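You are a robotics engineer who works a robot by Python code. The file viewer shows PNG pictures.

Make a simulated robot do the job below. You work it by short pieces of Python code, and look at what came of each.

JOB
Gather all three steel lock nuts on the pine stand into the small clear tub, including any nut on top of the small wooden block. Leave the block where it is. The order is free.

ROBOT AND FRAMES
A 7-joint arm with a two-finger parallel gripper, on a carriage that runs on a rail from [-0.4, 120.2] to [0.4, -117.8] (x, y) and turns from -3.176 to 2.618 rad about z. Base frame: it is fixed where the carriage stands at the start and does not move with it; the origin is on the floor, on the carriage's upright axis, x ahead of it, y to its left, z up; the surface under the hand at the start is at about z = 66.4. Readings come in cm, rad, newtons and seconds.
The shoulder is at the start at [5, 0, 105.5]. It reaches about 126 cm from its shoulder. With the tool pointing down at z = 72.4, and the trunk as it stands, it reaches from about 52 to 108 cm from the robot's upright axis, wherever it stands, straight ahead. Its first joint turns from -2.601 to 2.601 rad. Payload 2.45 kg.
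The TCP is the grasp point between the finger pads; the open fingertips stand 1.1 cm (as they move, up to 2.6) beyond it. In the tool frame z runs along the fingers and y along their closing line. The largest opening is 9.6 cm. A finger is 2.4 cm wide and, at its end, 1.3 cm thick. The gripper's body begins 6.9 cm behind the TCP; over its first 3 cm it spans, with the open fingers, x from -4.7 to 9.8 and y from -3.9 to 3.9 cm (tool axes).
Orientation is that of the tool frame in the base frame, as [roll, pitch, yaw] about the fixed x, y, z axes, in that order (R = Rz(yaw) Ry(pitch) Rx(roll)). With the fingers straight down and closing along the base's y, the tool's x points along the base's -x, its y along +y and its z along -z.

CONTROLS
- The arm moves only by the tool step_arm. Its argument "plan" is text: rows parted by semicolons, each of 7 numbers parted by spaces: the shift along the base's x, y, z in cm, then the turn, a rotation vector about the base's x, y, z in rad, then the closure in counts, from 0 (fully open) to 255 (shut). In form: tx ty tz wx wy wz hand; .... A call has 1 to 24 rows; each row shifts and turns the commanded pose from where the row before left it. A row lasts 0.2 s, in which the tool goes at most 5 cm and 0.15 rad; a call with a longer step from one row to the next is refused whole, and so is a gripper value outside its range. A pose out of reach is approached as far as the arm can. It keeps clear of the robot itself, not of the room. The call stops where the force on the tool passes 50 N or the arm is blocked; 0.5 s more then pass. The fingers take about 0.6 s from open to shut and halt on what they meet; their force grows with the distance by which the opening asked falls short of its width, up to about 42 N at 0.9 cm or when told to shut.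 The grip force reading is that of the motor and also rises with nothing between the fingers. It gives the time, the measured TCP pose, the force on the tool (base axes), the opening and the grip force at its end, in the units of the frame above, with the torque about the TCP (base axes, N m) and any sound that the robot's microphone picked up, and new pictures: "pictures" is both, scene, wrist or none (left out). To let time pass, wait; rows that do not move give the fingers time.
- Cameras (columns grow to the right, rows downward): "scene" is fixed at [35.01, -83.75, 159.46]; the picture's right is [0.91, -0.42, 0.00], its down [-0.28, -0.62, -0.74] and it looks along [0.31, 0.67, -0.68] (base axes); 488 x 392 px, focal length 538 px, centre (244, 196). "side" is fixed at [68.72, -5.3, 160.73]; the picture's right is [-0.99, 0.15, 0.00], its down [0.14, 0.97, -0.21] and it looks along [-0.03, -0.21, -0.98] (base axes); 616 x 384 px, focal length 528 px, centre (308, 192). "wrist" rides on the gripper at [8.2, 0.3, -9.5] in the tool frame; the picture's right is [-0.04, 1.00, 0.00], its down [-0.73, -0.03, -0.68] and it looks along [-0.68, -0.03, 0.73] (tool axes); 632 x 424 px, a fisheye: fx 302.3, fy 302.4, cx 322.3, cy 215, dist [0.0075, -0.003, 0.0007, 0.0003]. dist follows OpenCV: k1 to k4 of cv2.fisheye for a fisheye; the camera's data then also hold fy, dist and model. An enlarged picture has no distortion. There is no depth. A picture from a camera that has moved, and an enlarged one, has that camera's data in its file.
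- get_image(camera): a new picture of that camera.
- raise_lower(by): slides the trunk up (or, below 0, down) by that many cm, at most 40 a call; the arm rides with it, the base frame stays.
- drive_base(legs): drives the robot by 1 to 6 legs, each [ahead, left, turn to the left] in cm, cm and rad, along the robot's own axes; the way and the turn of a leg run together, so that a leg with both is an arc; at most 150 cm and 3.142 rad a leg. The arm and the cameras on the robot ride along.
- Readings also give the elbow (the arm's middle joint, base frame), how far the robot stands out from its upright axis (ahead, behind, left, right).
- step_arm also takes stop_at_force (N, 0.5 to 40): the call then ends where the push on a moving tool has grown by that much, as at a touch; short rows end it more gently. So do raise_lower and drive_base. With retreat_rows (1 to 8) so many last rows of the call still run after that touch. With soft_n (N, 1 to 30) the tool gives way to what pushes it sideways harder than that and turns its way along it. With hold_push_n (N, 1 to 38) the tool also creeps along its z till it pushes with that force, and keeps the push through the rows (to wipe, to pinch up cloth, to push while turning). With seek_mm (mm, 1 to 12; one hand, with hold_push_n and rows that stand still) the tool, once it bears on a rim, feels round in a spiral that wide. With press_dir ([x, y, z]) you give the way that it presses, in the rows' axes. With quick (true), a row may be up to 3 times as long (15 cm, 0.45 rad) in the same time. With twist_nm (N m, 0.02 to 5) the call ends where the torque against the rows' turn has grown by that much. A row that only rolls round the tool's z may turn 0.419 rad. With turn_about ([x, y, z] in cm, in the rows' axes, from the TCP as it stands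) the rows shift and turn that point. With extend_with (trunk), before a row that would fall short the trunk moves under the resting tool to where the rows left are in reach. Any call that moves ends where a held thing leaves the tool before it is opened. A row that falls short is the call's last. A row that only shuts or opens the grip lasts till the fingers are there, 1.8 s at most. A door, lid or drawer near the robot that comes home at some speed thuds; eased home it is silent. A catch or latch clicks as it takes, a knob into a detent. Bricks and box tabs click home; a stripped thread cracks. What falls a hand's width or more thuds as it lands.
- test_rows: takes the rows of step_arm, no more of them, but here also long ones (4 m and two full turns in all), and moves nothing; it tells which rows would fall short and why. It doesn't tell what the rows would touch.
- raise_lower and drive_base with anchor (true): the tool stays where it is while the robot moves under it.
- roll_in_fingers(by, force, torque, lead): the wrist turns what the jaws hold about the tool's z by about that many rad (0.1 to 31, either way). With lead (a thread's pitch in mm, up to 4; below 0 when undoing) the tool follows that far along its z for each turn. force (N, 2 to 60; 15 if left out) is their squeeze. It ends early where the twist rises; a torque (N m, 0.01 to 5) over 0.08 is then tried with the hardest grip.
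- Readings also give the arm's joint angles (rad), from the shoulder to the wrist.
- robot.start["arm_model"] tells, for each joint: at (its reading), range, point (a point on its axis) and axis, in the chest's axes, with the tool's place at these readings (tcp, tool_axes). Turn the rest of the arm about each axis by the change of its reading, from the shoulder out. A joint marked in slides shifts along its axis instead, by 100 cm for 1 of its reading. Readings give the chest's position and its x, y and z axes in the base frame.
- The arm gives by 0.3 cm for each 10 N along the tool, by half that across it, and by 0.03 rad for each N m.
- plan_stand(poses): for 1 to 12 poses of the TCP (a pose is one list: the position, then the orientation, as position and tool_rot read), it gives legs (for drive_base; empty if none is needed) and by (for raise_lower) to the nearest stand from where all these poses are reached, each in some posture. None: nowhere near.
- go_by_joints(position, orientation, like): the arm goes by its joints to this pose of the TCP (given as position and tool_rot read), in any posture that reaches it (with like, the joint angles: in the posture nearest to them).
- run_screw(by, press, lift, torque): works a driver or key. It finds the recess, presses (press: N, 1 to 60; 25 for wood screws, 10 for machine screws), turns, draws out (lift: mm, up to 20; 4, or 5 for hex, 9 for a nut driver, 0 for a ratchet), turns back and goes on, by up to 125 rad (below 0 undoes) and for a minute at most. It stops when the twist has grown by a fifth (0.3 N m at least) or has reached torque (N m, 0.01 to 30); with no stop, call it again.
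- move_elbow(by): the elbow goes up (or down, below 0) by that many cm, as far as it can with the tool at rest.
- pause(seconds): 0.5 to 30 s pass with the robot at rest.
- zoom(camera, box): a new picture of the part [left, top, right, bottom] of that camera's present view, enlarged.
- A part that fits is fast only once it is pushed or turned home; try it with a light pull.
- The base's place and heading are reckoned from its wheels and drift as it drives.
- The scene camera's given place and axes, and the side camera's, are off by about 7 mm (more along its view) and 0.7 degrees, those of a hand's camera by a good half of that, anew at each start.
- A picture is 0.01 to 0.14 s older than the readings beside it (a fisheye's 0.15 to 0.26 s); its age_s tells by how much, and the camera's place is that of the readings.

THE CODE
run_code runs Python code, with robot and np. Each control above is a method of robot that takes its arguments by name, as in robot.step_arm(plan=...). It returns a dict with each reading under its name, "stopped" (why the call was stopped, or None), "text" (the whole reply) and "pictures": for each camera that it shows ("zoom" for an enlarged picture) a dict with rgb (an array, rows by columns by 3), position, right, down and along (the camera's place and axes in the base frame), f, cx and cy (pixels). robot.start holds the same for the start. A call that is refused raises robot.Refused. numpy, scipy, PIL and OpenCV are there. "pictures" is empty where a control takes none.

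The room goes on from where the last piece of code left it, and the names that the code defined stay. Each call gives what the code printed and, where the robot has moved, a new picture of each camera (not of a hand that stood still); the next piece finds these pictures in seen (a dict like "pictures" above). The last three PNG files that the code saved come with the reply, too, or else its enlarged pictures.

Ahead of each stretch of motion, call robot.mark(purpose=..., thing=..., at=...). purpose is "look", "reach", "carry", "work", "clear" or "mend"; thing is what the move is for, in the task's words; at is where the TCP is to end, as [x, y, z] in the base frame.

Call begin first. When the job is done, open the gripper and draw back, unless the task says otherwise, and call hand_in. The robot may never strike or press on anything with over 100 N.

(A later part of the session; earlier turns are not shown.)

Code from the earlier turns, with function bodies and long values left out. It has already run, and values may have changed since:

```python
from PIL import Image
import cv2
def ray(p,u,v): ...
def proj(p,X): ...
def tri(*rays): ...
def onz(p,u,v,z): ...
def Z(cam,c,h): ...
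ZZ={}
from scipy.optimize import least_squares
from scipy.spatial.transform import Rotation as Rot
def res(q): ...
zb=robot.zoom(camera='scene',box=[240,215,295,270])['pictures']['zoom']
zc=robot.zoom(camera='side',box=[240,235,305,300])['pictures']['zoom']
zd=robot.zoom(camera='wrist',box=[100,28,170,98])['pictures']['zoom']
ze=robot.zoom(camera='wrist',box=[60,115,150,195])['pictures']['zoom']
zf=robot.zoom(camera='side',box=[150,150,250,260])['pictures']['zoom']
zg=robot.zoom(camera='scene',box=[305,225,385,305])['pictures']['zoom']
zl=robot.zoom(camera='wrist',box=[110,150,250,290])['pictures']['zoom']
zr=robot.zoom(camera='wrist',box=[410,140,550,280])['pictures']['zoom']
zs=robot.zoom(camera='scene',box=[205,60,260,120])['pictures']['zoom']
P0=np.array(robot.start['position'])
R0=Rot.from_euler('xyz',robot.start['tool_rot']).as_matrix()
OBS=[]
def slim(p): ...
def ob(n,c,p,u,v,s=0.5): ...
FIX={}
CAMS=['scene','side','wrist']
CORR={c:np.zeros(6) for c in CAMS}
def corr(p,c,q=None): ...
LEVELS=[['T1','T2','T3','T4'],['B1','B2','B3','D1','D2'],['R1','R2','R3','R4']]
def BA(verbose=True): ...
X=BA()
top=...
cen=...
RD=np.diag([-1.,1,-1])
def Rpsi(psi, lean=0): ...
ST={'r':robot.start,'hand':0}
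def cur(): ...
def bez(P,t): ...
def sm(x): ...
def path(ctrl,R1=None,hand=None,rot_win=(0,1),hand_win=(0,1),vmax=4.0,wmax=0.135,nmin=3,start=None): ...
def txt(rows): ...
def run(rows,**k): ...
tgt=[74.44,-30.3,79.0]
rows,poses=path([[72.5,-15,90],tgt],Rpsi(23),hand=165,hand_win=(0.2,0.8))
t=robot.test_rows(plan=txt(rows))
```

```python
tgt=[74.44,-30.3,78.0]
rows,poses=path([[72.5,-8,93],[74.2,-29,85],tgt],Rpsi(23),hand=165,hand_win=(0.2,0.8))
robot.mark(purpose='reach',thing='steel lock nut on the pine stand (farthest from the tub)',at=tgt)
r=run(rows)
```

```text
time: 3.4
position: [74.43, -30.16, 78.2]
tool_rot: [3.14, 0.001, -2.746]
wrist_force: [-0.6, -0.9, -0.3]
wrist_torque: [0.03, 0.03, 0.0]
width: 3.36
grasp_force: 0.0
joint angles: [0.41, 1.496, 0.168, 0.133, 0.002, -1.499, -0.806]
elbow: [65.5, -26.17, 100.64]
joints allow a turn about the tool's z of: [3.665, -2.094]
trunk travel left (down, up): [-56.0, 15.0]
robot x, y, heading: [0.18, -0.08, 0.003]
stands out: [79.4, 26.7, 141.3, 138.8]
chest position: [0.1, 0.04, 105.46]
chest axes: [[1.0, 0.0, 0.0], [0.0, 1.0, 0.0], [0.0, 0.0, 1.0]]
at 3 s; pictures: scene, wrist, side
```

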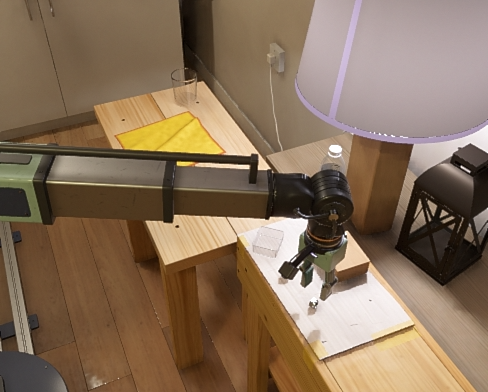

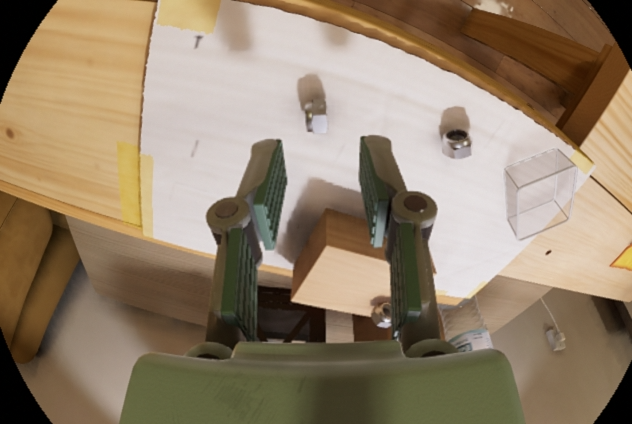

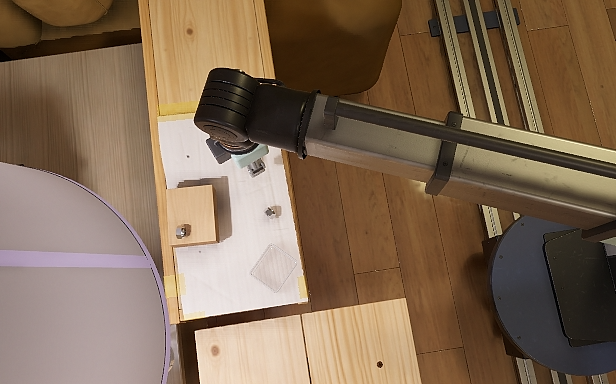

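```python
w1=robot.zoom(camera='wrist',box=[235,85,405,255])['pictures']['zoom']
w2=robot.zoom(camera='wrist',box=[430,115,590,255])['pictures']['zoom']
w3=robot.zoom(camera='wrist',box=[280,195,440,340])['pictures']['zoom']
s1=robot.zoom(camera='scene',box=[285,255,350,320])['pictures']['zoom']
print(slim(w1));print(slim(seen['wrist']))
Image.fromarray(np.hstack([w1['rgb'],w2['rgb']])).save('a.png')
Image.fromarray(w3['rgb']).save('b.png')
Image.fromarray(cv2.resize(s1['rgb'],None,fx=2,fy=2,interpolation=cv2.INTER_CUBIC)).save('c.png')
NUT={'A':np.array([74.44,-30.30,71.35]),'B':np.array([72.78,-21.51,71.4]),'C':np.array([87.23,-19.84,75.2])}
print('A',proj(corr(w1,'wrist'),NUT['A']),'B',proj(corr(w2,'wrist'),NUT['B']),'C',proj(corr(w3,'wrist'),NUT['C']))
for n in('R1','R2','R3','R4'):print(n,proj(corr(w2,'wrist'),X[n]))
for n in('T1','T2','T4','B1'):print(n,proj(corr(w3,'wrist'),X[n]))
P1,R1=cur()
for sy in(-1,1):
    for sx in(-1,1):
        Y=P1+R1@np.array([sx*1.2,sy*1.68,2.5]);print(sx,sy,proj(corr(w1,'wrist'),Y),2*proj(corr(s1,'scene'),Y))
```

```text
{'position': array([ 66.76, -33.  ,  87.61]), 'right': array([-0.3476,  0.9377,  0.0024]), 'down': array([0.6883, 0.2534, 0.6798]), 'along': array([ 0.6368,  0.2379, -0.7334]), 'f': 1025.8, 'cx': 324.8, 'cy': 487.7, 'age_s': 0.206}
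{'position': array([ 66.76, -33.  ,  87.61]), 'right': array([-0.3476,  0.9377,  0.0024]), 'down': array([0.6883, 0.2534, 0.6798]), 'along': array([ 0.6368,  0.2379, -0.7334]), 'f': 302.3, 'cx': 322.3, 'cy': 215.0, 'fy': 302.4, 'dist': array([ 0.0075, -0.003 ,  0.0007,  0.0003]), 'model': 'fisheye', 'age_s': 0.206}
A [313.51755763 147.17019171] B [ 85.18350419 245.16455999] C [393.62136367 485.4392907 ]
R1 [479.48455453 438.48966766]
R2 [269.79391739 494.28867436]
R3 [273.62311673 356.85869246]
R4 [529.00838021 275.21289172]
T1 [179.1623465  222.22795024]
T2 [598.44725802 335.6484661 ]
T4 [ 42.74803091 426.89038025]
B1 [173.4595365   84.61355611]
-1 -1 [204.91744149 377.16623002] [589.21068691 427.52702833]
1 -1 [180.88518508 218.55180909] [498.37625674 515.88478115]
-1 1 [449.49468604 368.3851916 ] [423.6967683  314.00107532]
1 1 [457.48977295 207.45285494] [332.27793613 399.53838939]
at 3 s; pictures: a.png, b.png, c.png
```

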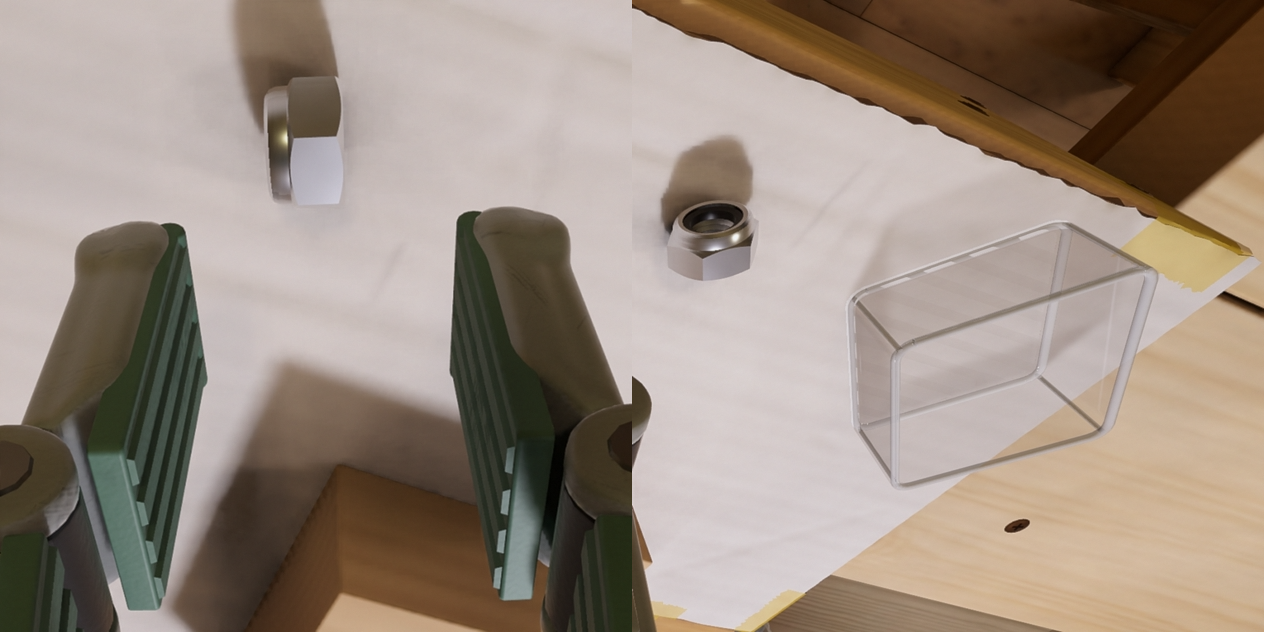

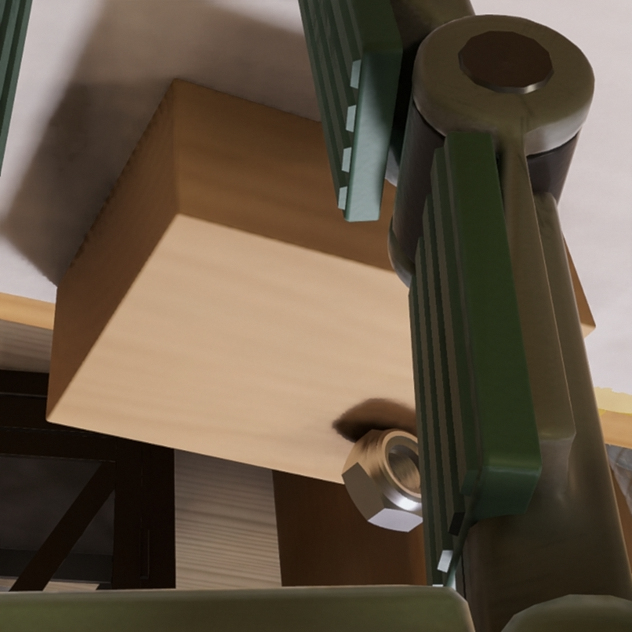

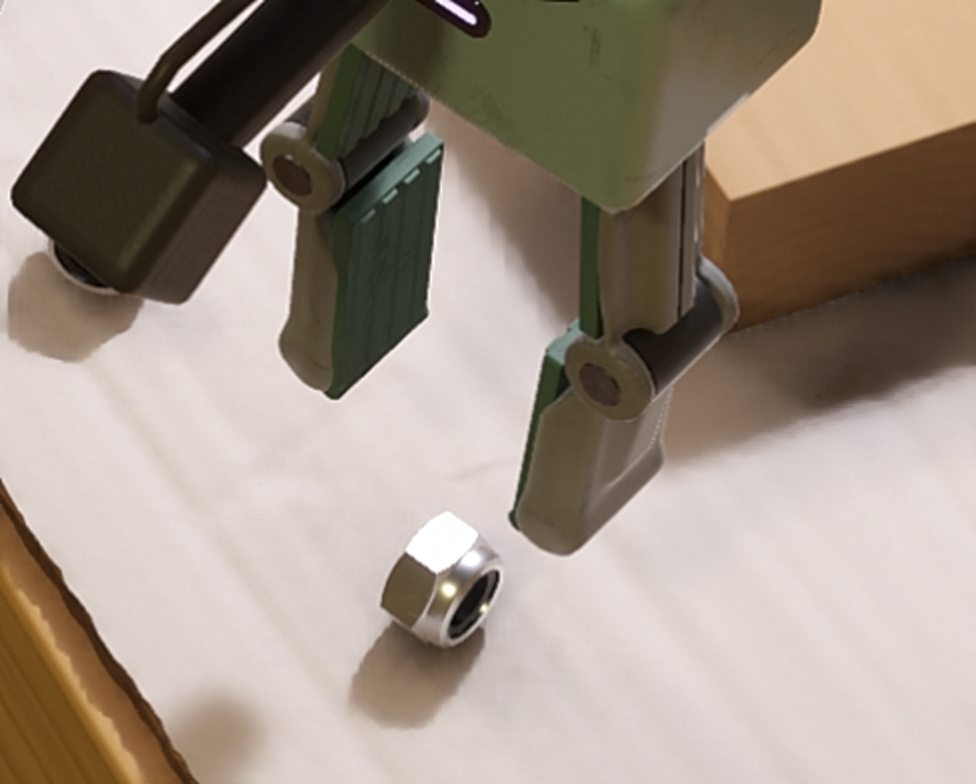

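```python
for n in 'ABC':
    for c in CAMS:
        z=ZZ[n,c];h,w=z['rgb'].shape[:2];m=min(h,w);u,v=cen[n][c]
        ob(n,c,z,u*m/384+(w-m)//2,v*m/384+(h-m)//2,0.7)
ob('A','wrist',w1,305,141,0.5);ob('B','wrist',w2,81,241,0.7)
for n,uv in {'R1':(478,432),'R2':(263,487),'R3':(266,349),'R4':(524,269)}.items():ob(n,'wrist',w2,*uv,1)
for n,uv in {'T1':(179,214),'T4':(46,420),'B1':(174,79),'T2':(596,327)}.items():ob(n,'wrist',w3,*uv)
for sx,sy,uv in [(-1,-1,(207,383)),(1,-1,(183,226)),(-1,1,(449,373)),(1,1,(460,214))]:
    n='G%d%d'%(sx,sy);FIX[n]=(P1+R1@np.array([sx*1.2,sy*1.68,2.5]),np.array([.05,.05,.15]));ob(n,'wrist',w1,*uv,0.4)
ob('G-11','scene',s1,428/2,316/2);ob('G11','scene',s1,338/2,399/2);ob('G1-1','scene',s1,509/2,521/2)
X=BA()
```

```text
cost 30.307509720699574 69
scene [-3.969e-01 -6.051e-01 -3.686e-01  3.000e-04 -3.200e-03 -7.500e-03]
side [-1.344e-01 -1.838e-01  6.889e-01 -4.000e-04  3.800e-03  1.600e-03]
wrist [-0.0416  0.2909  0.8797 -0.0048  0.0017  0.0057]
A [ 74.38 -30.37  71.23] [0.06 0.05 0.11]
B [ 72.71 -21.5   71.33] [0.06 0.06 0.09]
B1 [ 81.48 -27.21  70.4 ] [0.06 0.05 0.09]
B2 [ 81.88 -17.87  70.38] [0.06 0.06 0.09]
B3 [ 89.63 -18.22  70.38] [0.07 0.07 0.1 ]
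C [ 87.18 -19.84  75.23] [0.07 0.07 0.11]
D1 [ 85.64 -33.85  70.37] [0.07 0.06 0.1 ]
D2 [ 85.38 -16.87  70.39] [0.07 0.07 0.1 ]
F-1-1 [76.61  5.53 95.2 ] [0.04 0.04 0.04]
F-11 [76.6  15.23 95.2 ] [0.04 0.04 0.04]
F1-1 [74.19  5.54 95.19] [0.04 0.04 0.05]
F11 [74.19 15.22 95.19] [0.04 0.04 0.04]
G-1-1 [ 76.19 -31.23  75.77] [0.05 0.04 0.08]
G-11 [ 74.9  -28.14  75.71] [0.04 0.04 0.08]
G1-1 [ 74.02 -32.18  75.62] [0.04 0.03 0.08]
G11 [ 72.68 -29.04  75.71] [0.04 0.04 0.09]
R1 [73.28 -8.11 73.06] [0.07 0.08 0.08]
R2 [ 77.2  -11.74  73.03] [0.07 0.08 0.08]
R3 [ 73.09 -16.12  73.04] [0.07 0.08 0.08]
R4 [ 69.22 -12.52  73.06] [0.07 0.08 0.08]
T1 [ 81.47 -27.16  74.14] [0.06 0.05 0.08]
T2 [ 81.87 -17.82  74.13] [0.06 0.06 0.08]
T3 [ 89.56 -18.16  74.16] [0.06 0.06 0.09]
T4 [ 89.12 -27.54  74.14] [0.07 0.06 0.09]
[('A', 'scene', np.float64(1.8)), ('A', 'wrist', np.float64(1.7)), ('G1-1', 'scene', np.float64(1.5)), ('B3', 'wrist', np.float64(1.5)), ('B3', 'side', np.float64(1.4))]
at 3 s; pictures: none, as the robot has not moved
```

```python
CMD=[np.array(tgt),Rpsi(23)]
tgt=[74.38,-30.38,73.3]
rows,poses=path([tgt],Rpsi(23),vmax=1.8,start=CMD)
rows+= [np.r_[np.zeros(6),165],np.r_[np.zeros(6),255]]
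robot.mark(purpose='reach',thing='steel lock nut on the pine stand (farthest from the tub)',at=tgt)
r=run(rows);CMD=[np.array(tgt),Rpsi(23)]
w1=robot.zoom(camera='wrist',box=[255,105,385,235])['pictures']['zoom']
s1=robot.zoom(camera='scene',box=[285,265,345,325])['pictures']['zoom']
```

```text
time: 5.4
position: [74.35, -30.53, 73.26]
tool_rot: [-3.142, 0.0, -2.739]
wrist_force: [1.0, -0.8, 2.8]
mean force: [-0.25, 0.22, 2.11]
wrist_torque: [-0.03, 0.0, -0.03]
width: 1.25
grasp_force: 41.7
joint angles: [0.414, 1.433, 0.169, 0.134, 0.0, -1.433, -0.815]
elbow: [65.41, -26.76, 96.64]
joints allow a turn about the tool's z of: [3.665, -2.094]
trunk travel left (down, up): [-56.0, 15.0]
robot x, y, heading: [0.18, -0.08, 0.003]
stands out: [79.3, 26.7, 141.3, 138.8]
chest position: [0.08, 0.05, 105.46]
chest axes: [[1.0, 0.0, 0.0002], [0.0, 1.0, -0.0001], [-0.0002, 0.0001, 1.0]]
at 5 s; pictures: scene, wrist, side, 033_zoom.png, 034_zoom.png
```

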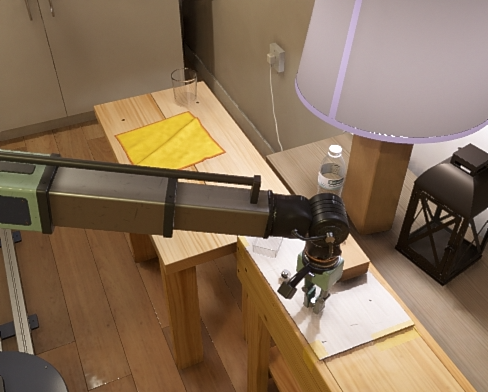

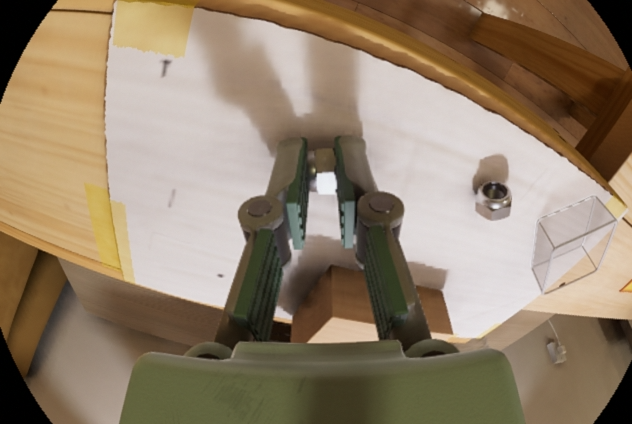

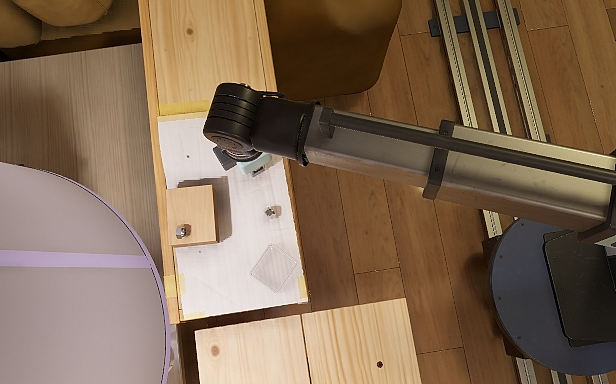

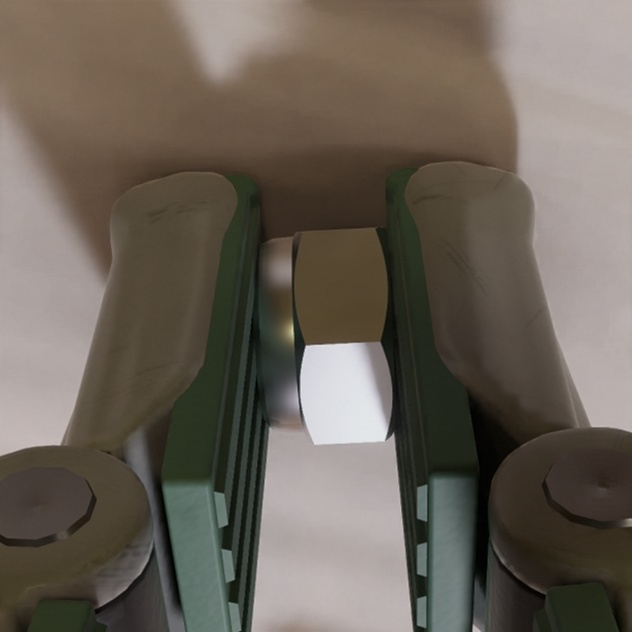

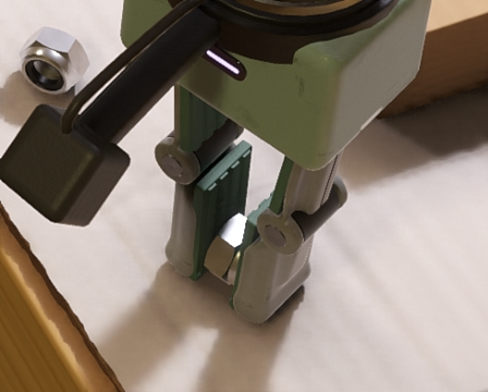

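```python
TC=np.mean([X[n] for n in('R1','R2','R3','R4')],0);a=np.radians(47.1)
U=np.array([np.cos(a),np.sin(a),0]);V=np.array([-np.sin(a),np.cos(a),0])
def tub(u,v,z): p=TC+u*U+v*V;p[2]=z;return p
tgt=tub(1.35,0.0,77.0);print(tgt)
p=CMD[0]
rows,poses=path([p+[0,0,8],tgt+[0,-3,4],tgt],Rpsi(47.1),rot_win=(0.1,0.9),vmax=3.2,start=CMD)
print(np.round([q[0] for q in poses],1))
robot.mark(purpose='carry',thing='steel lock nut into the small clear tub',at=list(tub(1.35,0,73.6)))
r=run(rows);CMD=[tgt,Rpsi(47.1)]
w1=robot.zoom(camera='wrist',box=[230,50,410,230])['pictures']['zoom']
s1=robot.zoom(camera='scene',box=[238,195,303,265])['pictures']['zoom']
for n in('R1','R2','R3','R4'):print(n,proj(corr(w1,'wrist'),X[n]))
```

```text
[ 74.11504745 -11.13208885  77.        ]
[[ 74.4 -30.4  73.3]
 [ 74.4 -30.3  74.4]
 [ 74.4 -29.4  76.4]
 [ 74.3 -27.2  78.2]
 [ 74.3 -24.7  79.2]
 [ 74.2 -22.   79.6]
 [ 74.2 -19.3  79.7]
 [ 74.2 -16.6  79.5]
 [ 74.1 -13.9  78.8]
 [ 74.1 -11.9  77.8]
 [ 74.1 -11.1  77. ]]
time: 8.0
position: [74.2, -11.13, 77.0]
tool_rot: [-3.141, -0.001, -2.319]
wrist_force: [-0.7, -0.6, 0.8]
wrist_torque: [-0.03, -0.01, -0.04]
width: 1.25
grasp_force: 41.5
joint angles: [0.159, 1.473, 0.138, 0.105, 0.0, -1.473, -0.983]
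elbow: [64.29, -9.33, 99.49]
joints allow a turn about the tool's z of: [3.84, -1.92]
trunk travel left (down, up): [-56.0, 15.0]
robot x, y, heading: [0.18, -0.08, 0.003]
stands out: [78.6, 26.7, 141.3, 138.8]
chest position: [0.1, 0.04, 105.46]
chest axes: [[1.0, 0.0, 0.0], [0.0, 1.0, 0.0], [0.0, 0.0, 1.0]]
R1 [479.14346521 450.41257125]
R2 [165.17369917 460.92060253]
R3 [92.31358341 71.75708306]
R4 [511.88940005  53.40829615]
at 8 s; pictures: scene, wrist, side, 037_zoom.png, 038_zoom.png
```

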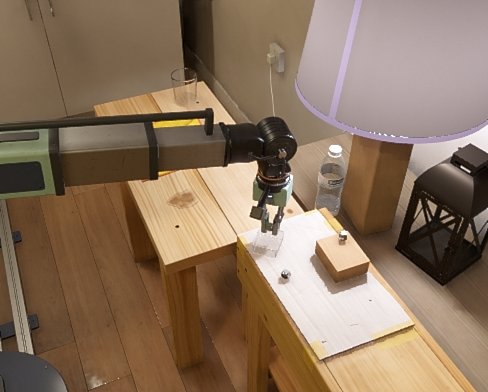

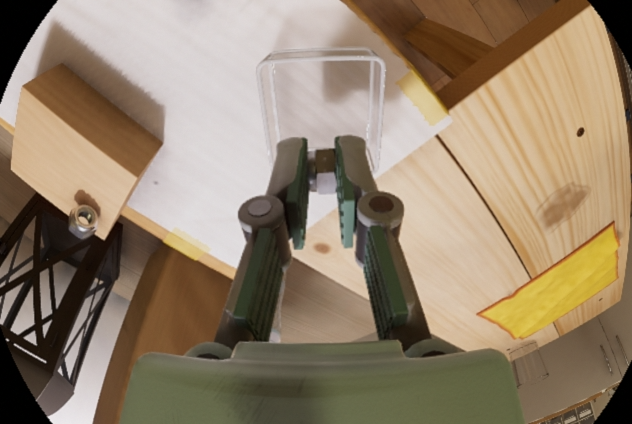

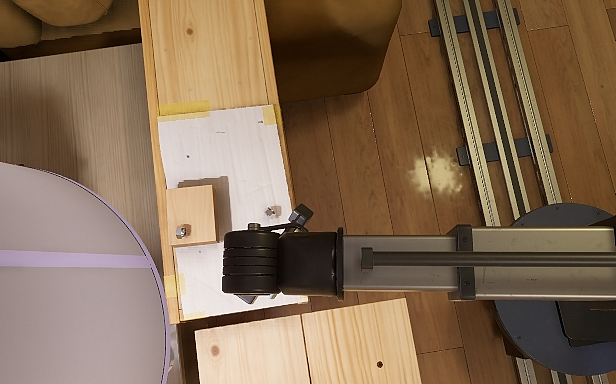

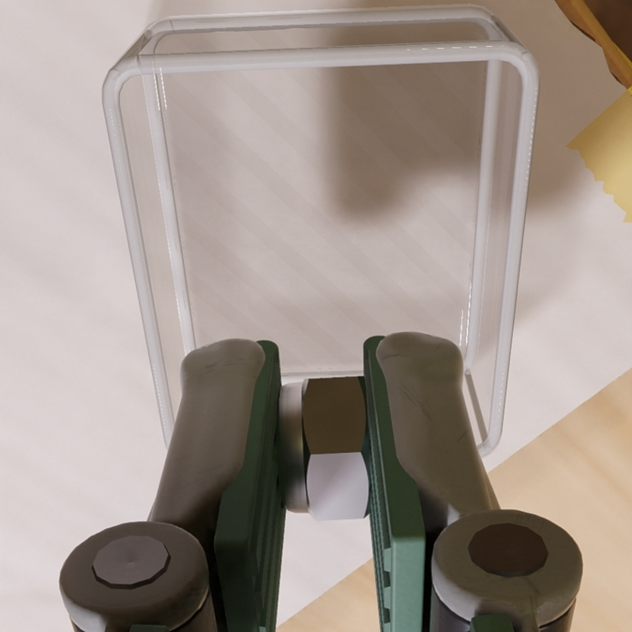

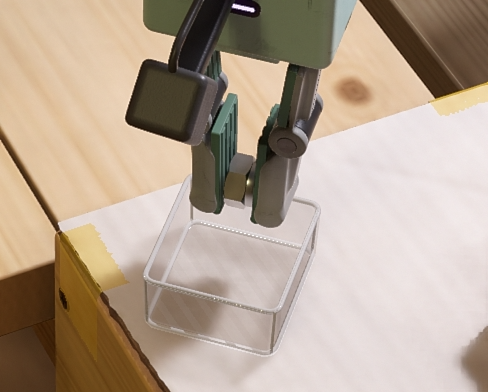

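```python
P2,R2=cur()
for n,uv in {'R1':(491,447),'R3':(117,71),'R4':(526,57)}.items():ob(n,'wrist',w1,*uv,0.7)
for sx,sy,uv in [(1,-1,(278,341)),(1,1,(364,338))]:
    n='H%d%d'%(sx,sy);FIX[n]=(P2+R2@np.array([sx*1.2,sy*0.55,2.55]),np.array([.07,.07,.1]));ob(n,'wrist',w1,*uv,0.4)
X=BA()
cw=corr(w1,'wrist')
def uv_(P): d=P-TC;return np.round([d@U,d@V],2)
print('tcp',uv_(P2))
for nm,px in [('left in',(122,120)),('left in',(172,420)),('right in',(521,100)),('right in',(489,420)),('near in',(320,63)),('far in',(482,446))]:
    print(nm,uv_(onz(cw,*px,73.0)))
for nm,px in [('finger L',(181,380)),('finger R',(465,375))]:
    print(nm,uv_(onz(cw,*px,75.0)))
cs=corr(s1,'scene')
print(tri(ray(cs,218,213),ray(cw,364,338)),X['H11'])
```

```text
cost 44.20269968530922 74
scene [-0.1445 -0.7366 -0.4325 -0.0008 -0.0055 -0.0067]
side [-1.349e-01 -1.931e-01  5.891e-01 -3.000e-04  4.100e-03 -7.000e-04]
wrist [-0.1108  0.3483  0.8485 -0.0012  0.0045  0.0046]
A [ 74.38 -30.38  71.2 ] [0.06 0.05 0.11]
B [ 72.68 -21.51  71.32] [0.06 0.06 0.09]
B1 [ 81.48 -27.2   70.36] [0.06 0.05 0.09]
B2 [ 81.86 -17.85  70.34] [0.06 0.06 0.09]
B3 [ 89.61 -18.18  70.32] [0.07 0.07 0.1 ]
C [ 87.17 -19.82  75.18] [0.07 0.07 0.11]
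D1 [ 85.66 -33.84  70.31] [0.07 0.06 0.1 ]
D2 [ 85.36 -16.84  70.34] [0.07 0.06 0.1 ]
F-1-1 [76.61  5.51 95.22] [0.04 0.04 0.04]
F-11 [76.6  15.22 95.21] [0.04 0.04 0.04]
F1-1 [74.19  5.51 95.21] [0.04 0.04 0.04]
F11 [74.19 15.22 95.2 ] [0.04 0.04 0.04]
G-1-1 [ 76.2  -31.25  75.78] [0.05 0.03 0.08]
G-11 [ 74.9  -28.16  75.71] [0.04 0.04 0.08]
G1-1 [ 74.02 -32.2   75.64] [0.04 0.03 0.08]
G11 [ 72.69 -29.06  75.71] [0.04 0.04 0.09]
H1-1 [ 73.69 -12.38  74.37] [0.05 0.04 0.09]
H11 [ 72.83 -11.59  74.39] [0.04 0.05 0.09]
R1 [73.19 -8.08 73.07] [0.06 0.07 0.08]
R2 [ 77.15 -11.73  73.03] [0.07 0.08 0.08]
R3 [ 73.01 -16.04  73.03] [0.06 0.06 0.08]
R4 [ 69.16 -12.47  73.07] [0.06 0.06 0.08]
T1 [ 81.47 -27.16  74.1 ] [0.06 0.05 0.08]
T2 [ 81.85 -17.8   74.1 ] [0.05 0.05 0.08]
T3 [ 89.55 -18.13  74.11] [0.06 0.06 0.09]
T4 [ 89.13 -27.52  74.09] [0.06 0.05 0.09]
[('R3', 'wrist', np.float64(2.1)), ('A', 'wrist', np.float64(2.0)), ('A', 'scene', np.float64(2.0)), ('R3', 'scene', np.float64(1.7)), ('B3', 'wrist', np.float64(1.6))]
tcp [ 1.41 -0.06]
left in [-2.42 -2.43]
left in [ 2.21 -2.47]
right in [-2.45  2.79]
right in [2.42 2.78]
near in [-2.99  0.2 ]
far in [2.94 2.7 ]
finger L [ 0.31 -1.83]
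finger R [0.39 2.02]
(array([ 72.7445738, -11.5801443,  74.3964039]), [0.03, 0.03]) [ 72.82955578 -11.59083682  74.38642478]
at 8 s; pictures: none, as the robot has not moved
```

```python
TC=TC+0.1*V
tgt=tub(1.35,0.0,73.5)
rows,poses=path([tgt],CMD[1],vmax=1.5,start=CMD)
r=run(rows,stop_at_force=5);print(r['stopped'])
if r['position'][2]<73.9:
    robot.mark(purpose='clear',thing='steel lock nut in the tub',at=list(tub(1.35,0,78)))
    r=run([np.r_[np.zeros(6),207]])
CMD=[tgt,CMD[1]]
w1=robot.zoom(camera='wrist',box=[230,60,410,240])['pictures']['zoom']
s1=robot.zoom(camera='scene',box=[238,195,303,265])['pictures']['zoom']
```

```text
time: 10.2
position: [74.12, -10.95, 73.8]
tool_rot: [-3.141, -0.001, -2.319]
wrist_force: [-0.5, 0.4, 0.2]
wrist_torque: [0.02, 0.0, 0.0]
width: 1.25
grasp_force: 42.1
joint angles: [0.159, 1.428, 0.14, 0.106, 0.0, -1.428, -0.981]
elbow: [64.36, -9.5, 97.04]
joints allow a turn about the tool's z of: [3.84, -1.92]
trunk travel left (down, up): [-56.0, 15.0]
robot x, y, heading: [0.18, -0.08, 0.003]
stands out: [78.6, 26.7, 141.3, 138.8]
chest position: [0.09, 0.04, 105.46]
chest axes: [[1.0, 0.0, 0.0001], [0.0, 1.0, 0.0], [-0.0001, 0.0, 1.0]]
stopped in row 5: the force on the tool changed by as much as was asked; the commanded pose now lies on the row's line, as far along as the tool got
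stopped in row 5: the force on the tool changed by as much as was asked; the commanded pose now lies on the row's line, as far along as the tool got
time: 10.8
position: [74.12, -10.94, 73.82]
tool_rot: [-3.141, -0.001, -2.319]
wrist_force: [-0.6, -0.1, 0.8]
mean force: [-0.12, 0.26, 0.4]
wrist_torque: [0.0, 0.01, 0.02]
width: 1.77
grasp_force: 0.0
joint angles: [0.159, 1.428, 0.14, 0.106, 0.0, -1.428, -0.981]
elbow: [64.36, -9.5, 97.04]
joints allow a turn about the tool's z of: [3.84, -1.92]
trunk travel left (down, up): [-56.0, 15.0]
robot x, y, heading: [0.18, -0.08, 0.003]
stands out: [78.6, 26.7, 141.3, 138.8]
chest position: [0.1, 0.04, 105.46]
chest axes: [[1.0, 0.0, 0.0], [0.0, 1.0, 0.0], [0.0, 0.0, 1.0]]
at 11 s; pictures: scene, wrist, side, 042_zoom.png, 043_zoom.png
```

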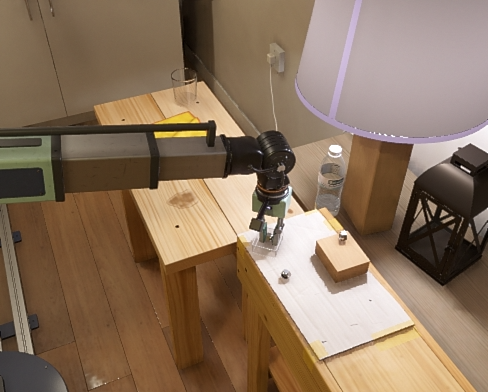

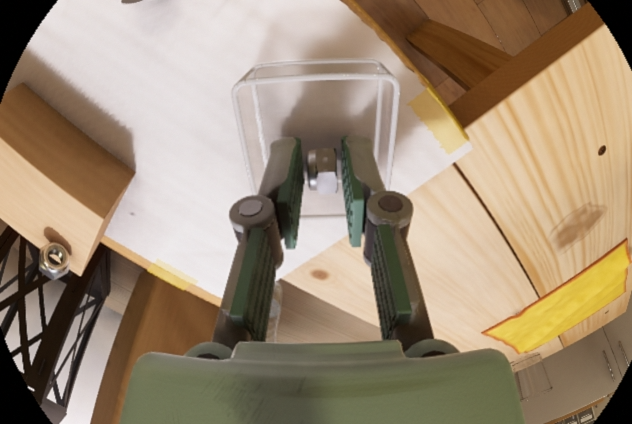

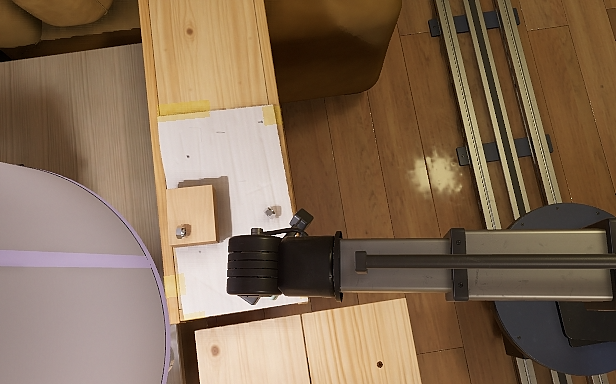

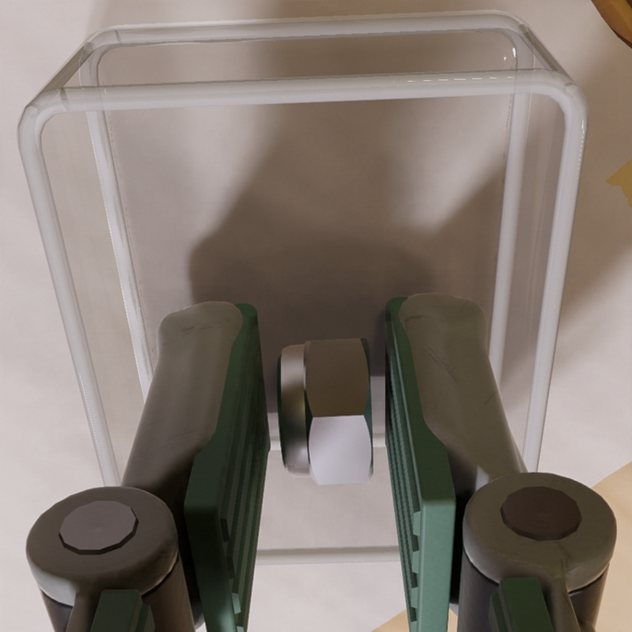

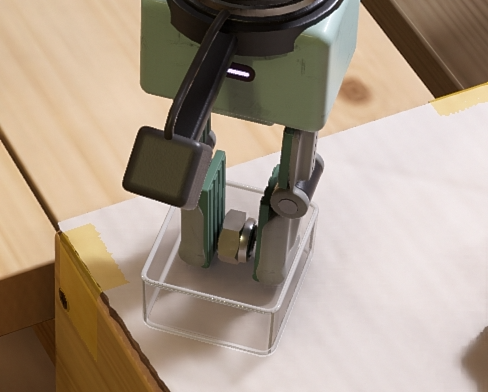

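```python
def timed(P,RR,H,vmax=3.2,wmax=0.14,slow=None):
    # dense poses -> eased rows
    dp=np.linalg.norm(np.diff(P,axis=0),axis=1);dr=(RR[1:]*RR[:-1].inv()).magnitude()
    vm=vmax if slow is None else slow[1:]
    c=np.r_[0,np.cumsum(((dp/vm)**4+(dr/wmax)**4)**.25+1e-9)];n=3
    while True:
        k=np.arange(n);v=np.minimum(1,np.minimum(k+1,n-k)/2.2)
        if v.sum()>=c[-1]:break
        n+=1
    s=np.r_[0,np.cumsum(v)]/v.sum()*c[-1];ii=np.round(np.interp(s,c,np.arange(len(c)))).astype(int);ii[-1]=len(c)-1;ii[0]=0
    rows=[np.r_[P[j]-P[i],(RR[int(j)]*RR[int(i)].inv()).as_rotvec(),round(H[j])] for i,j in zip(ii[:-1],ii[1:])]
    return rows,[(P[i],RR[int(i)].as_matrix()) for i in ii]
def hop(p0,Ra,d0,p1,Rb,d1,h0,h1,k0=3,k1=3,vend=1.8,vmax=3.2):
    # straight out by d0, an arc with the turn, straight in from p1+d1
    p0,p1,d0,d1=[np.array(x,float) for x in(p0,p1,d0,d1)]
    t=np.linspace(0,1,400);T=np.linspace(0,1,1500)
    e0=d0/np.linalg.norm(d0);e1=d1/np.linalg.norm(d1)
    P=np.vstack([bez([p0,p0+d0],t),bez([p0+d0,p0+d0+k0*e0,p1+d1+k1*e1,p1+d1],T),bez([p1+d1,p1],t)])
    a=np.r_[0*t,sm(T),1+0*t];w=Rot.from_matrix(Rb@Ra.T).as_rotvec()
    RR=Rot.from_rotvec(a[:,None]*w)*Rot.from_matrix(Ra)
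    H=h0+(h1-h0)*np.r_[0*t,(T>0.4)*1.,1+0*t]
    slow=np.r_[vend+0*t,vend+(vmax-vend)*np.minimum(1,np.minimum(T,1-T)*5),vend+0*t]
    return timed(P,RR,H,slow=slow)
CMD[0][2]=73.8
tgt=np.array([72.68,-21.51,73.35])
rows,poses=hop(CMD[0],CMD[1],[0,0,2.6],tgt,Rpsi(-54),[0,0,2.6],207,165)
rows+=[np.r_[np.zeros(6),165],np.r_[np.zeros(6),255]]
print(len(rows));print(np.round(rows,2));print(np.round([q[0] for q in poses],2))
t=robot.test_rows(plan=txt(rows));print(t['text'])
if 'every row' in t['text']:
    robot.mark(purpose='reach',thing='second steel lock nut on the pine stand',at=list(tgt))
    r=run(rows);CMD=[tgt,Rpsi(-54)]
    w1=robot.zoom(camera='wrist',box=[255,105,385,235])['pictures']['zoom']
    s1=robot.zoom(camera='scene',box=[240,205,330,295])['pictures']['zoom']
```

```text
20
[[ 0.00e+00  0.00e+00  7.80e-01  0.00e+00  0.00e+00  0.00e+00  2.07e+02]
 [ 0.00e+00  0.00e+00  1.54e+00  0.00e+00  0.00e+00  0.00e+00  2.07e+02]
 [-7.00e-02 -5.30e-01  1.32e+00  0.00e+00  0.00e+00 -9.00e-02  2.07e+02]
 [-1.00e-01 -7.80e-01  4.60e-01  0.00e+00  0.00e+00 -1.30e-01  2.07e+02]
 [-1.00e-01 -7.80e-01  2.60e-01  0.00e+00  0.00e+00 -1.30e-01  2.07e+02]
 [-1.00e-01 -7.90e-01  1.60e-01  0.00e+00  0.00e+00 -1.30e-01  2.07e+02]
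 [-1.00e-01 -7.80e-01  9.00e-02  0.00e+00  0.00e+00 -1.30e-01  2.07e+02]
 [-1.00e-01 -7.90e-01  4.00e-02  0.00e+00  0.00e+00 -1.30e-01  1.65e+02]
 [-1.00e-01 -7.80e-01 -1.00e-02  0.00e+00  0.00e+00 -1.30e-01  1.65e+02]
 [-1.00e-01 -7.80e-01 -6.00e-02  0.00e+00  0.00e+00 -1.30e-01  1.65e+02]
 [-1.00e-01 -7.90e-01 -1.00e-01  0.00e+00  0.00e+00 -1.30e-01  1.65e+02]
 [-1.00e-01 -7.80e-01 -1.60e-01  0.00e+00  0.00e+00 -1.30e-01  1.65e+02]
 [-1.00e-01 -7.90e-01 -2.30e-01  0.00e+00  0.00e+00 -1.30e-01  1.65e+02]
 [-1.00e-01 -7.80e-01 -3.30e-01  0.00e+00  0.00e+00 -1.30e-01  1.65e+02]
 [-1.00e-01 -7.80e-01 -5.30e-01  0.00e+00  0.00e+00 -1.30e-01  1.65e+02]
 [-7.00e-02 -5.20e-01 -1.36e+00  0.00e+00  0.00e+00 -9.00e-02  1.65e+02]
 [ 0.00e+00 -0.00e+00 -1.54e+00  0.00e+00  0.00e+00  0.00e+00  1.65e+02]
 [ 0.00e+00  0.00e+00 -7.80e-01  0.00e+00  0.00e+00  0.00e+00  1.65e+02]
 [ 0.00e+00  0.00e+00  0.00e+00  0.00e+00  0.00e+00  0.00e+00  1.65e+02]
 [ 0.00e+00  0.00e+00  0.00e+00  0.00e+00  0.00e+00  0.00e+00  2.55e+02]]
[[ 74.04 -11.06  73.8 ]
 [ 74.04 -11.06  74.58]
 [ 74.04 -11.06  76.12]
 [ 73.97 -11.59  77.44]
 [ 73.87 -12.37  77.9 ]
 [ 73.77 -13.16  78.15]
 [ 73.67 -13.94  78.31]
 [ 73.56 -14.72  78.4 ]
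 [ 73.46 -15.51  78.44]
 [ 73.36 -16.29  78.42]
 [ 73.26 -17.07  78.37]
 [ 73.16 -17.86  78.26]
 [ 73.05 -18.64  78.11]
 [ 72.95 -19.42  77.88]
 [ 72.85 -20.21  77.55]
 [ 72.75 -20.99  77.03]
 [ 72.68 -21.51  75.67]
 [ 72.68 -21.51  74.13]
 [ 72.68 -21.51  73.35]]
every row is in reach
time: 15.3
position: [72.71, -21.48, 73.35]
tool_rot: [3.14, -0.001, 2.197]
wrist_force: [-0.8, -1.0, 1.8]
mean force: [-0.24, 0.21, 0.56]
wrist_torque: [-0.03, 0.01, 0.02]
width: 1.22
grasp_force: 41.7
joint angles: [0.309, 1.424, 0.145, 0.113, 0.002, -1.422, 0.634]
elbow: [63.33, -18.65, 96.59]
joints allow a turn about the tool's z of: [2.269, -3.491]
trunk travel left (down, up): [-56.0, 15.0]
robot x, y, heading: [0.18, -0.08, 0.003]
stands out: [77.3, 26.7, 141.3, 138.8]
chest position: [0.09, 0.04, 105.47]
chest axes: [[1.0, 0.0, 0.0001], [0.0, 1.0, 0.0], [-0.0001, 0.0, 1.0]]
at 15 s; pictures: scene, wrist, side, 047_zoom.png, 048_zoom.png
```

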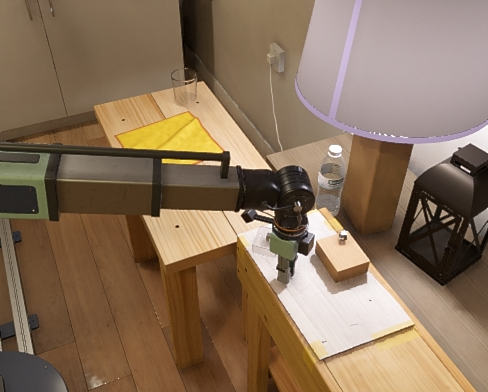

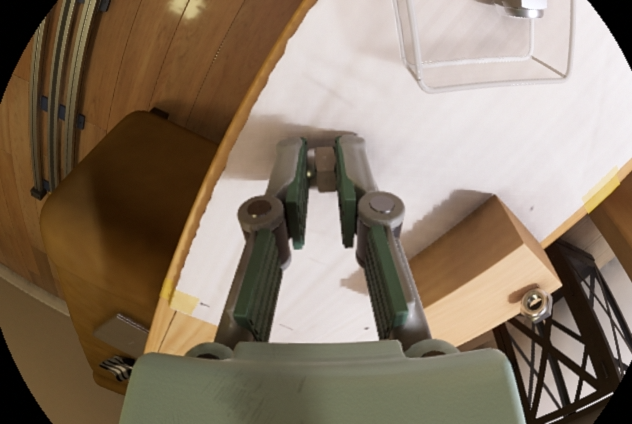

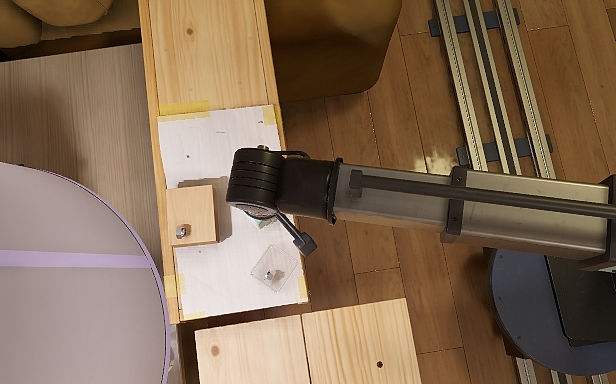

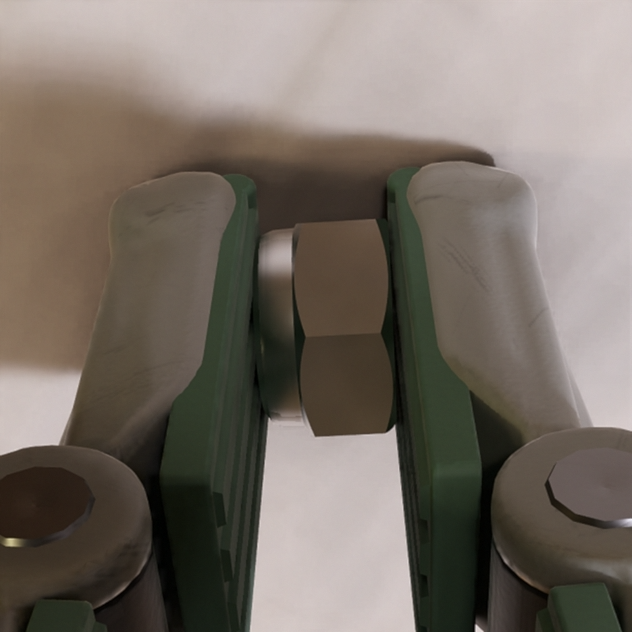

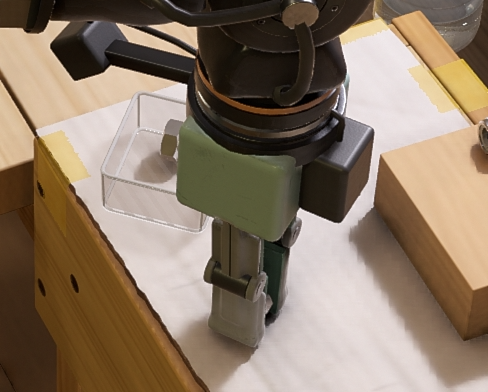

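```python
zc2=robot.zoom(camera='side',box=[240,235,305,300])['pictures']['zoom']
cs=corr(zc2,'side');im=zc2['rgb'].copy()
def poly(im,p,Ps,col):
    q=np.array([proj(p,x) for x in Ps]);cv2.polylines(im,[np.round(q*16).astype(np.int32)],True,col,1,cv2.LINE_AA,4)
for z,col in((73.1,(255,0,0)),(71.5,(0,0,255))):
    poly(im,cs,[tub(-1.35+a*1.2,b*2.2,z) for a,b in((-1,-1),(1,-1),(1,1),(-1,1))],col)
Image.fromarray(np.hstack([zc['rgb'],im])).save('a.png')
zw=robot.zoom(camera='side',box=[205,130,355,270])['pictures']['zoom'];Image.fromarray(zw['rgb']).save('b.png')
P,R=cur();W=P-21.66*R[:,2];print(W,proj(corr(zw,'side'),W),zw['f'])
zw2=robot.zoom(camera='scene',box=[225,150,345,290])['pictures']['zoom'];Image.fromarray(zw2['rgb']).save('c.png');print(proj(corr(zw2,'scene'),W),zw2['f'])
```

```text
[ 72.69474295 -21.51776785  95.0099617 ] [245.38660783 141.74914472] 1446.9
[266.84120247 115.17043165] 1507.8
at 15 s; pictures: a.png, b.png, c.png
```

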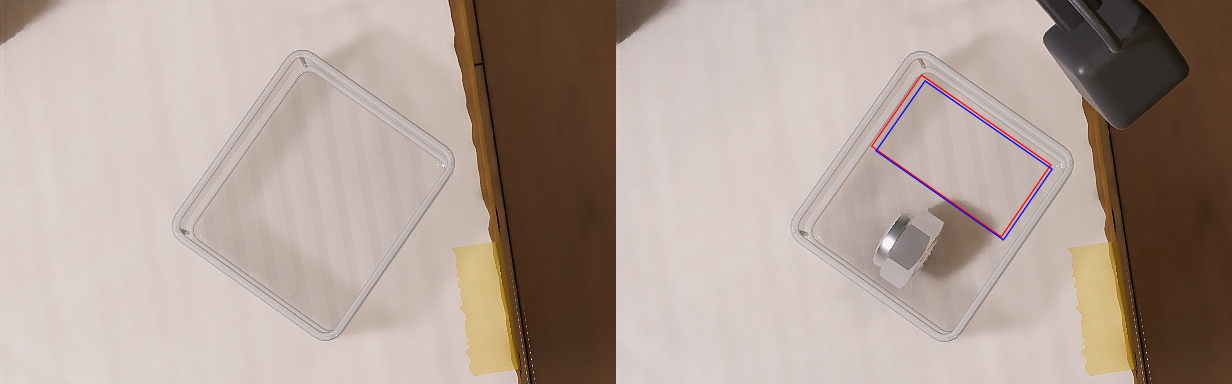

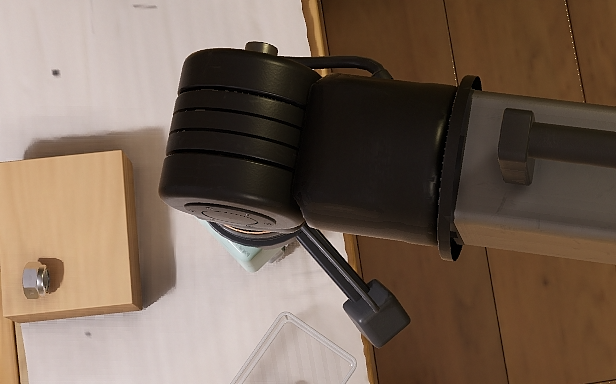

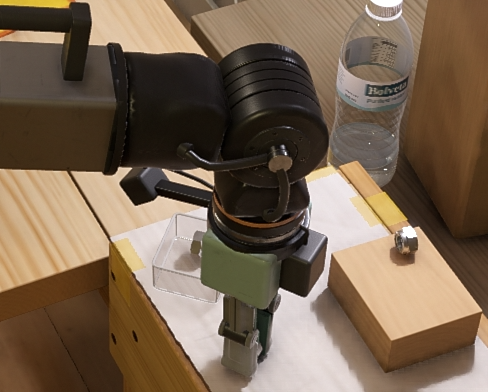

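```python
TC=TC+0.04*V
tgt=tub(-1.3,0.05,76.6)
p0=CMD[0];t=np.linspace(0,1,400);T=np.linspace(0,1,1500)
rows,poses=hop(p0,CMD[1],[0,0,2.2],tgt,Rpsi(-132.9),[0,0,0.6],255,255,k0=4,k1=2)
print(len(rows));print(np.round([q[0] for q in poses],2))
t=robot.test_rows(plan=txt(rows));print(t['text'])
if 'every row' in t['text']:
    robot.mark(purpose='carry',thing='second steel lock nut into the small clear tub',at=list(tub(-1.3,0.05,73.8)))
    r=run(rows);CMD=[tgt,Rpsi(-132.9)]
    print(uv_(np.array(r['position'])))
    if r['stopped'] is None and np.linalg.norm(np.array(r['position'])[:2]-tgt[:2])<0.25 and r['width']>1.1:
        tgt=tub(-1.3,0.05,73.8)
        rows,poses=path([tgt],CMD[1],vmax=1.3,start=CMD)
        r=run(rows,stop_at_force=4);CMD[0]=tgt
        if r['stopped']:CMD[0][2]=r['position'][2]
        if r['position'][2]<74.2:
            robot.mark(purpose='clear',thing='second steel lock nut in the tub',at=list(CMD[0]))
            r=run([np.r_[np.zeros(6),207]])
    w1=robot.zoom(camera='wrist',box=[230,60,410,240])['pictures']['zoom']
    s1=robot.zoom(camera='scene',box=[238,195,303,265])['pictures']['zoom']
```

```text
14
[[ 72.68 -21.51  73.35]
 [ 72.68 -21.51  74.11]
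 [ 72.68 -21.51  75.63]
 [ 72.65 -20.92  77.15]
 [ 72.6  -20.12  77.81]
 [ 72.55 -19.31  78.19]
 [ 72.5  -18.51  78.43]
 [ 72.45 -17.7   78.58]
 [ 72.41 -16.89  78.64]
 [ 72.36 -16.09  78.64]
 [ 72.31 -15.28  78.57]
 [ 72.26 -14.48  78.4 ]
 [ 72.21 -13.67  78.1 ]
 [ 72.17 -12.96  77.36]
 [ 72.17 -12.94  76.6 ]]
every row is in reach
time: 17.5
position: [72.44, -17.3, 78.6]
tool_rot: [3.137, 0.004, 1.492]
wrist_force: [0.4, 0.0, -0.2]
wrist_torque: [0.0, -0.02, 0.01]
width: 0.0
grasp_force: 34.1
joint angles: [0.248, 1.494, 0.133, 0.105, -0.002, -1.491, 1.401]
elbow: [62.7, -14.9, 100.97]
joints allow a turn about the tool's z of: [1.571, -4.363]
trunk travel left (down, up): [-56.0, 15.0]
robot x, y, heading: [0.18, -0.08, 0.003]
stands out: [76.9, 26.7, 141.3, 138.8]
chest position: [0.1, 0.04, 105.46]
chest axes: [[1.0, 0.0, 0.0], [0.0, 1.0, 0.0], [0.0, 0.0, 1.0]]
stopped in row 8: the held thing left the tool; the commanded pose is now the measured one
[-4.31 -3.11]
at 17 s; pictures: scene, wrist, side, 055_zoom.png, 056_zoom.png
```

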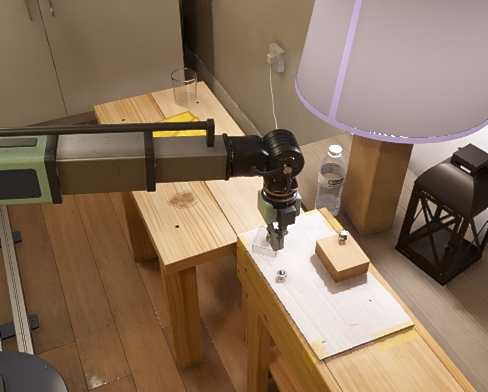

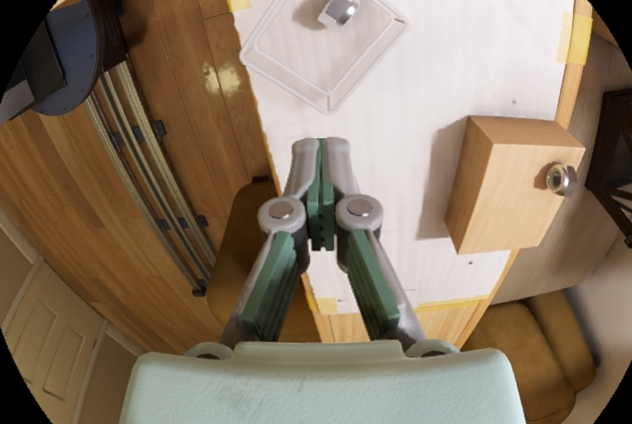

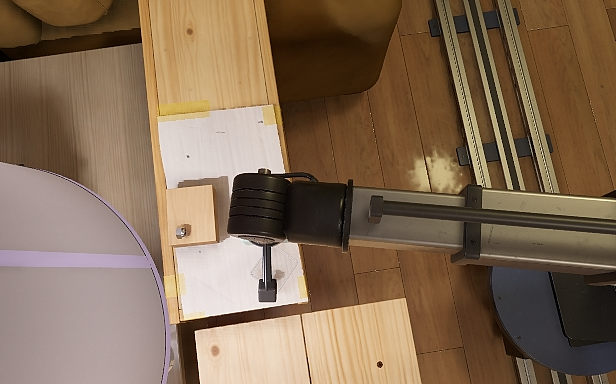

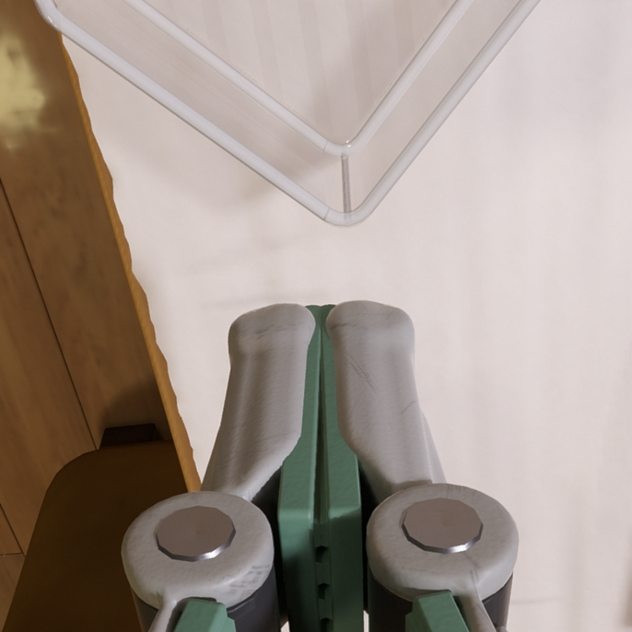

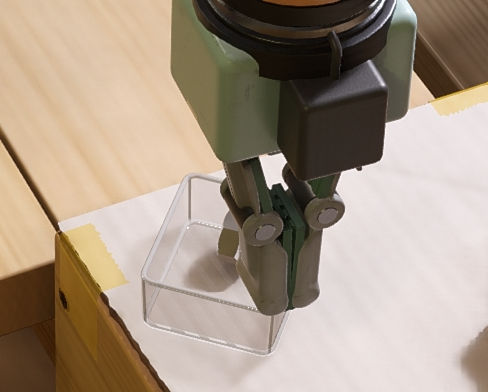

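```python
s2=robot.zoom(camera='scene',box=[263,256,299,292])['pictures']['zoom']
s3=robot.zoom(camera='scene',box=[230,195,400,335])['pictures']['zoom']
w2=robot.zoom(camera='wrist',box=[260,160,380,280])['pictures']['zoom']
print(onz(corr(seen['scene'],'scene'),281,274.5,71))
```

```text
[ 71.86584507 -20.85027703  71.        ]
at 17 s; pictures: 058_zoom.png, 059_zoom.png, 060_zoom.png
```

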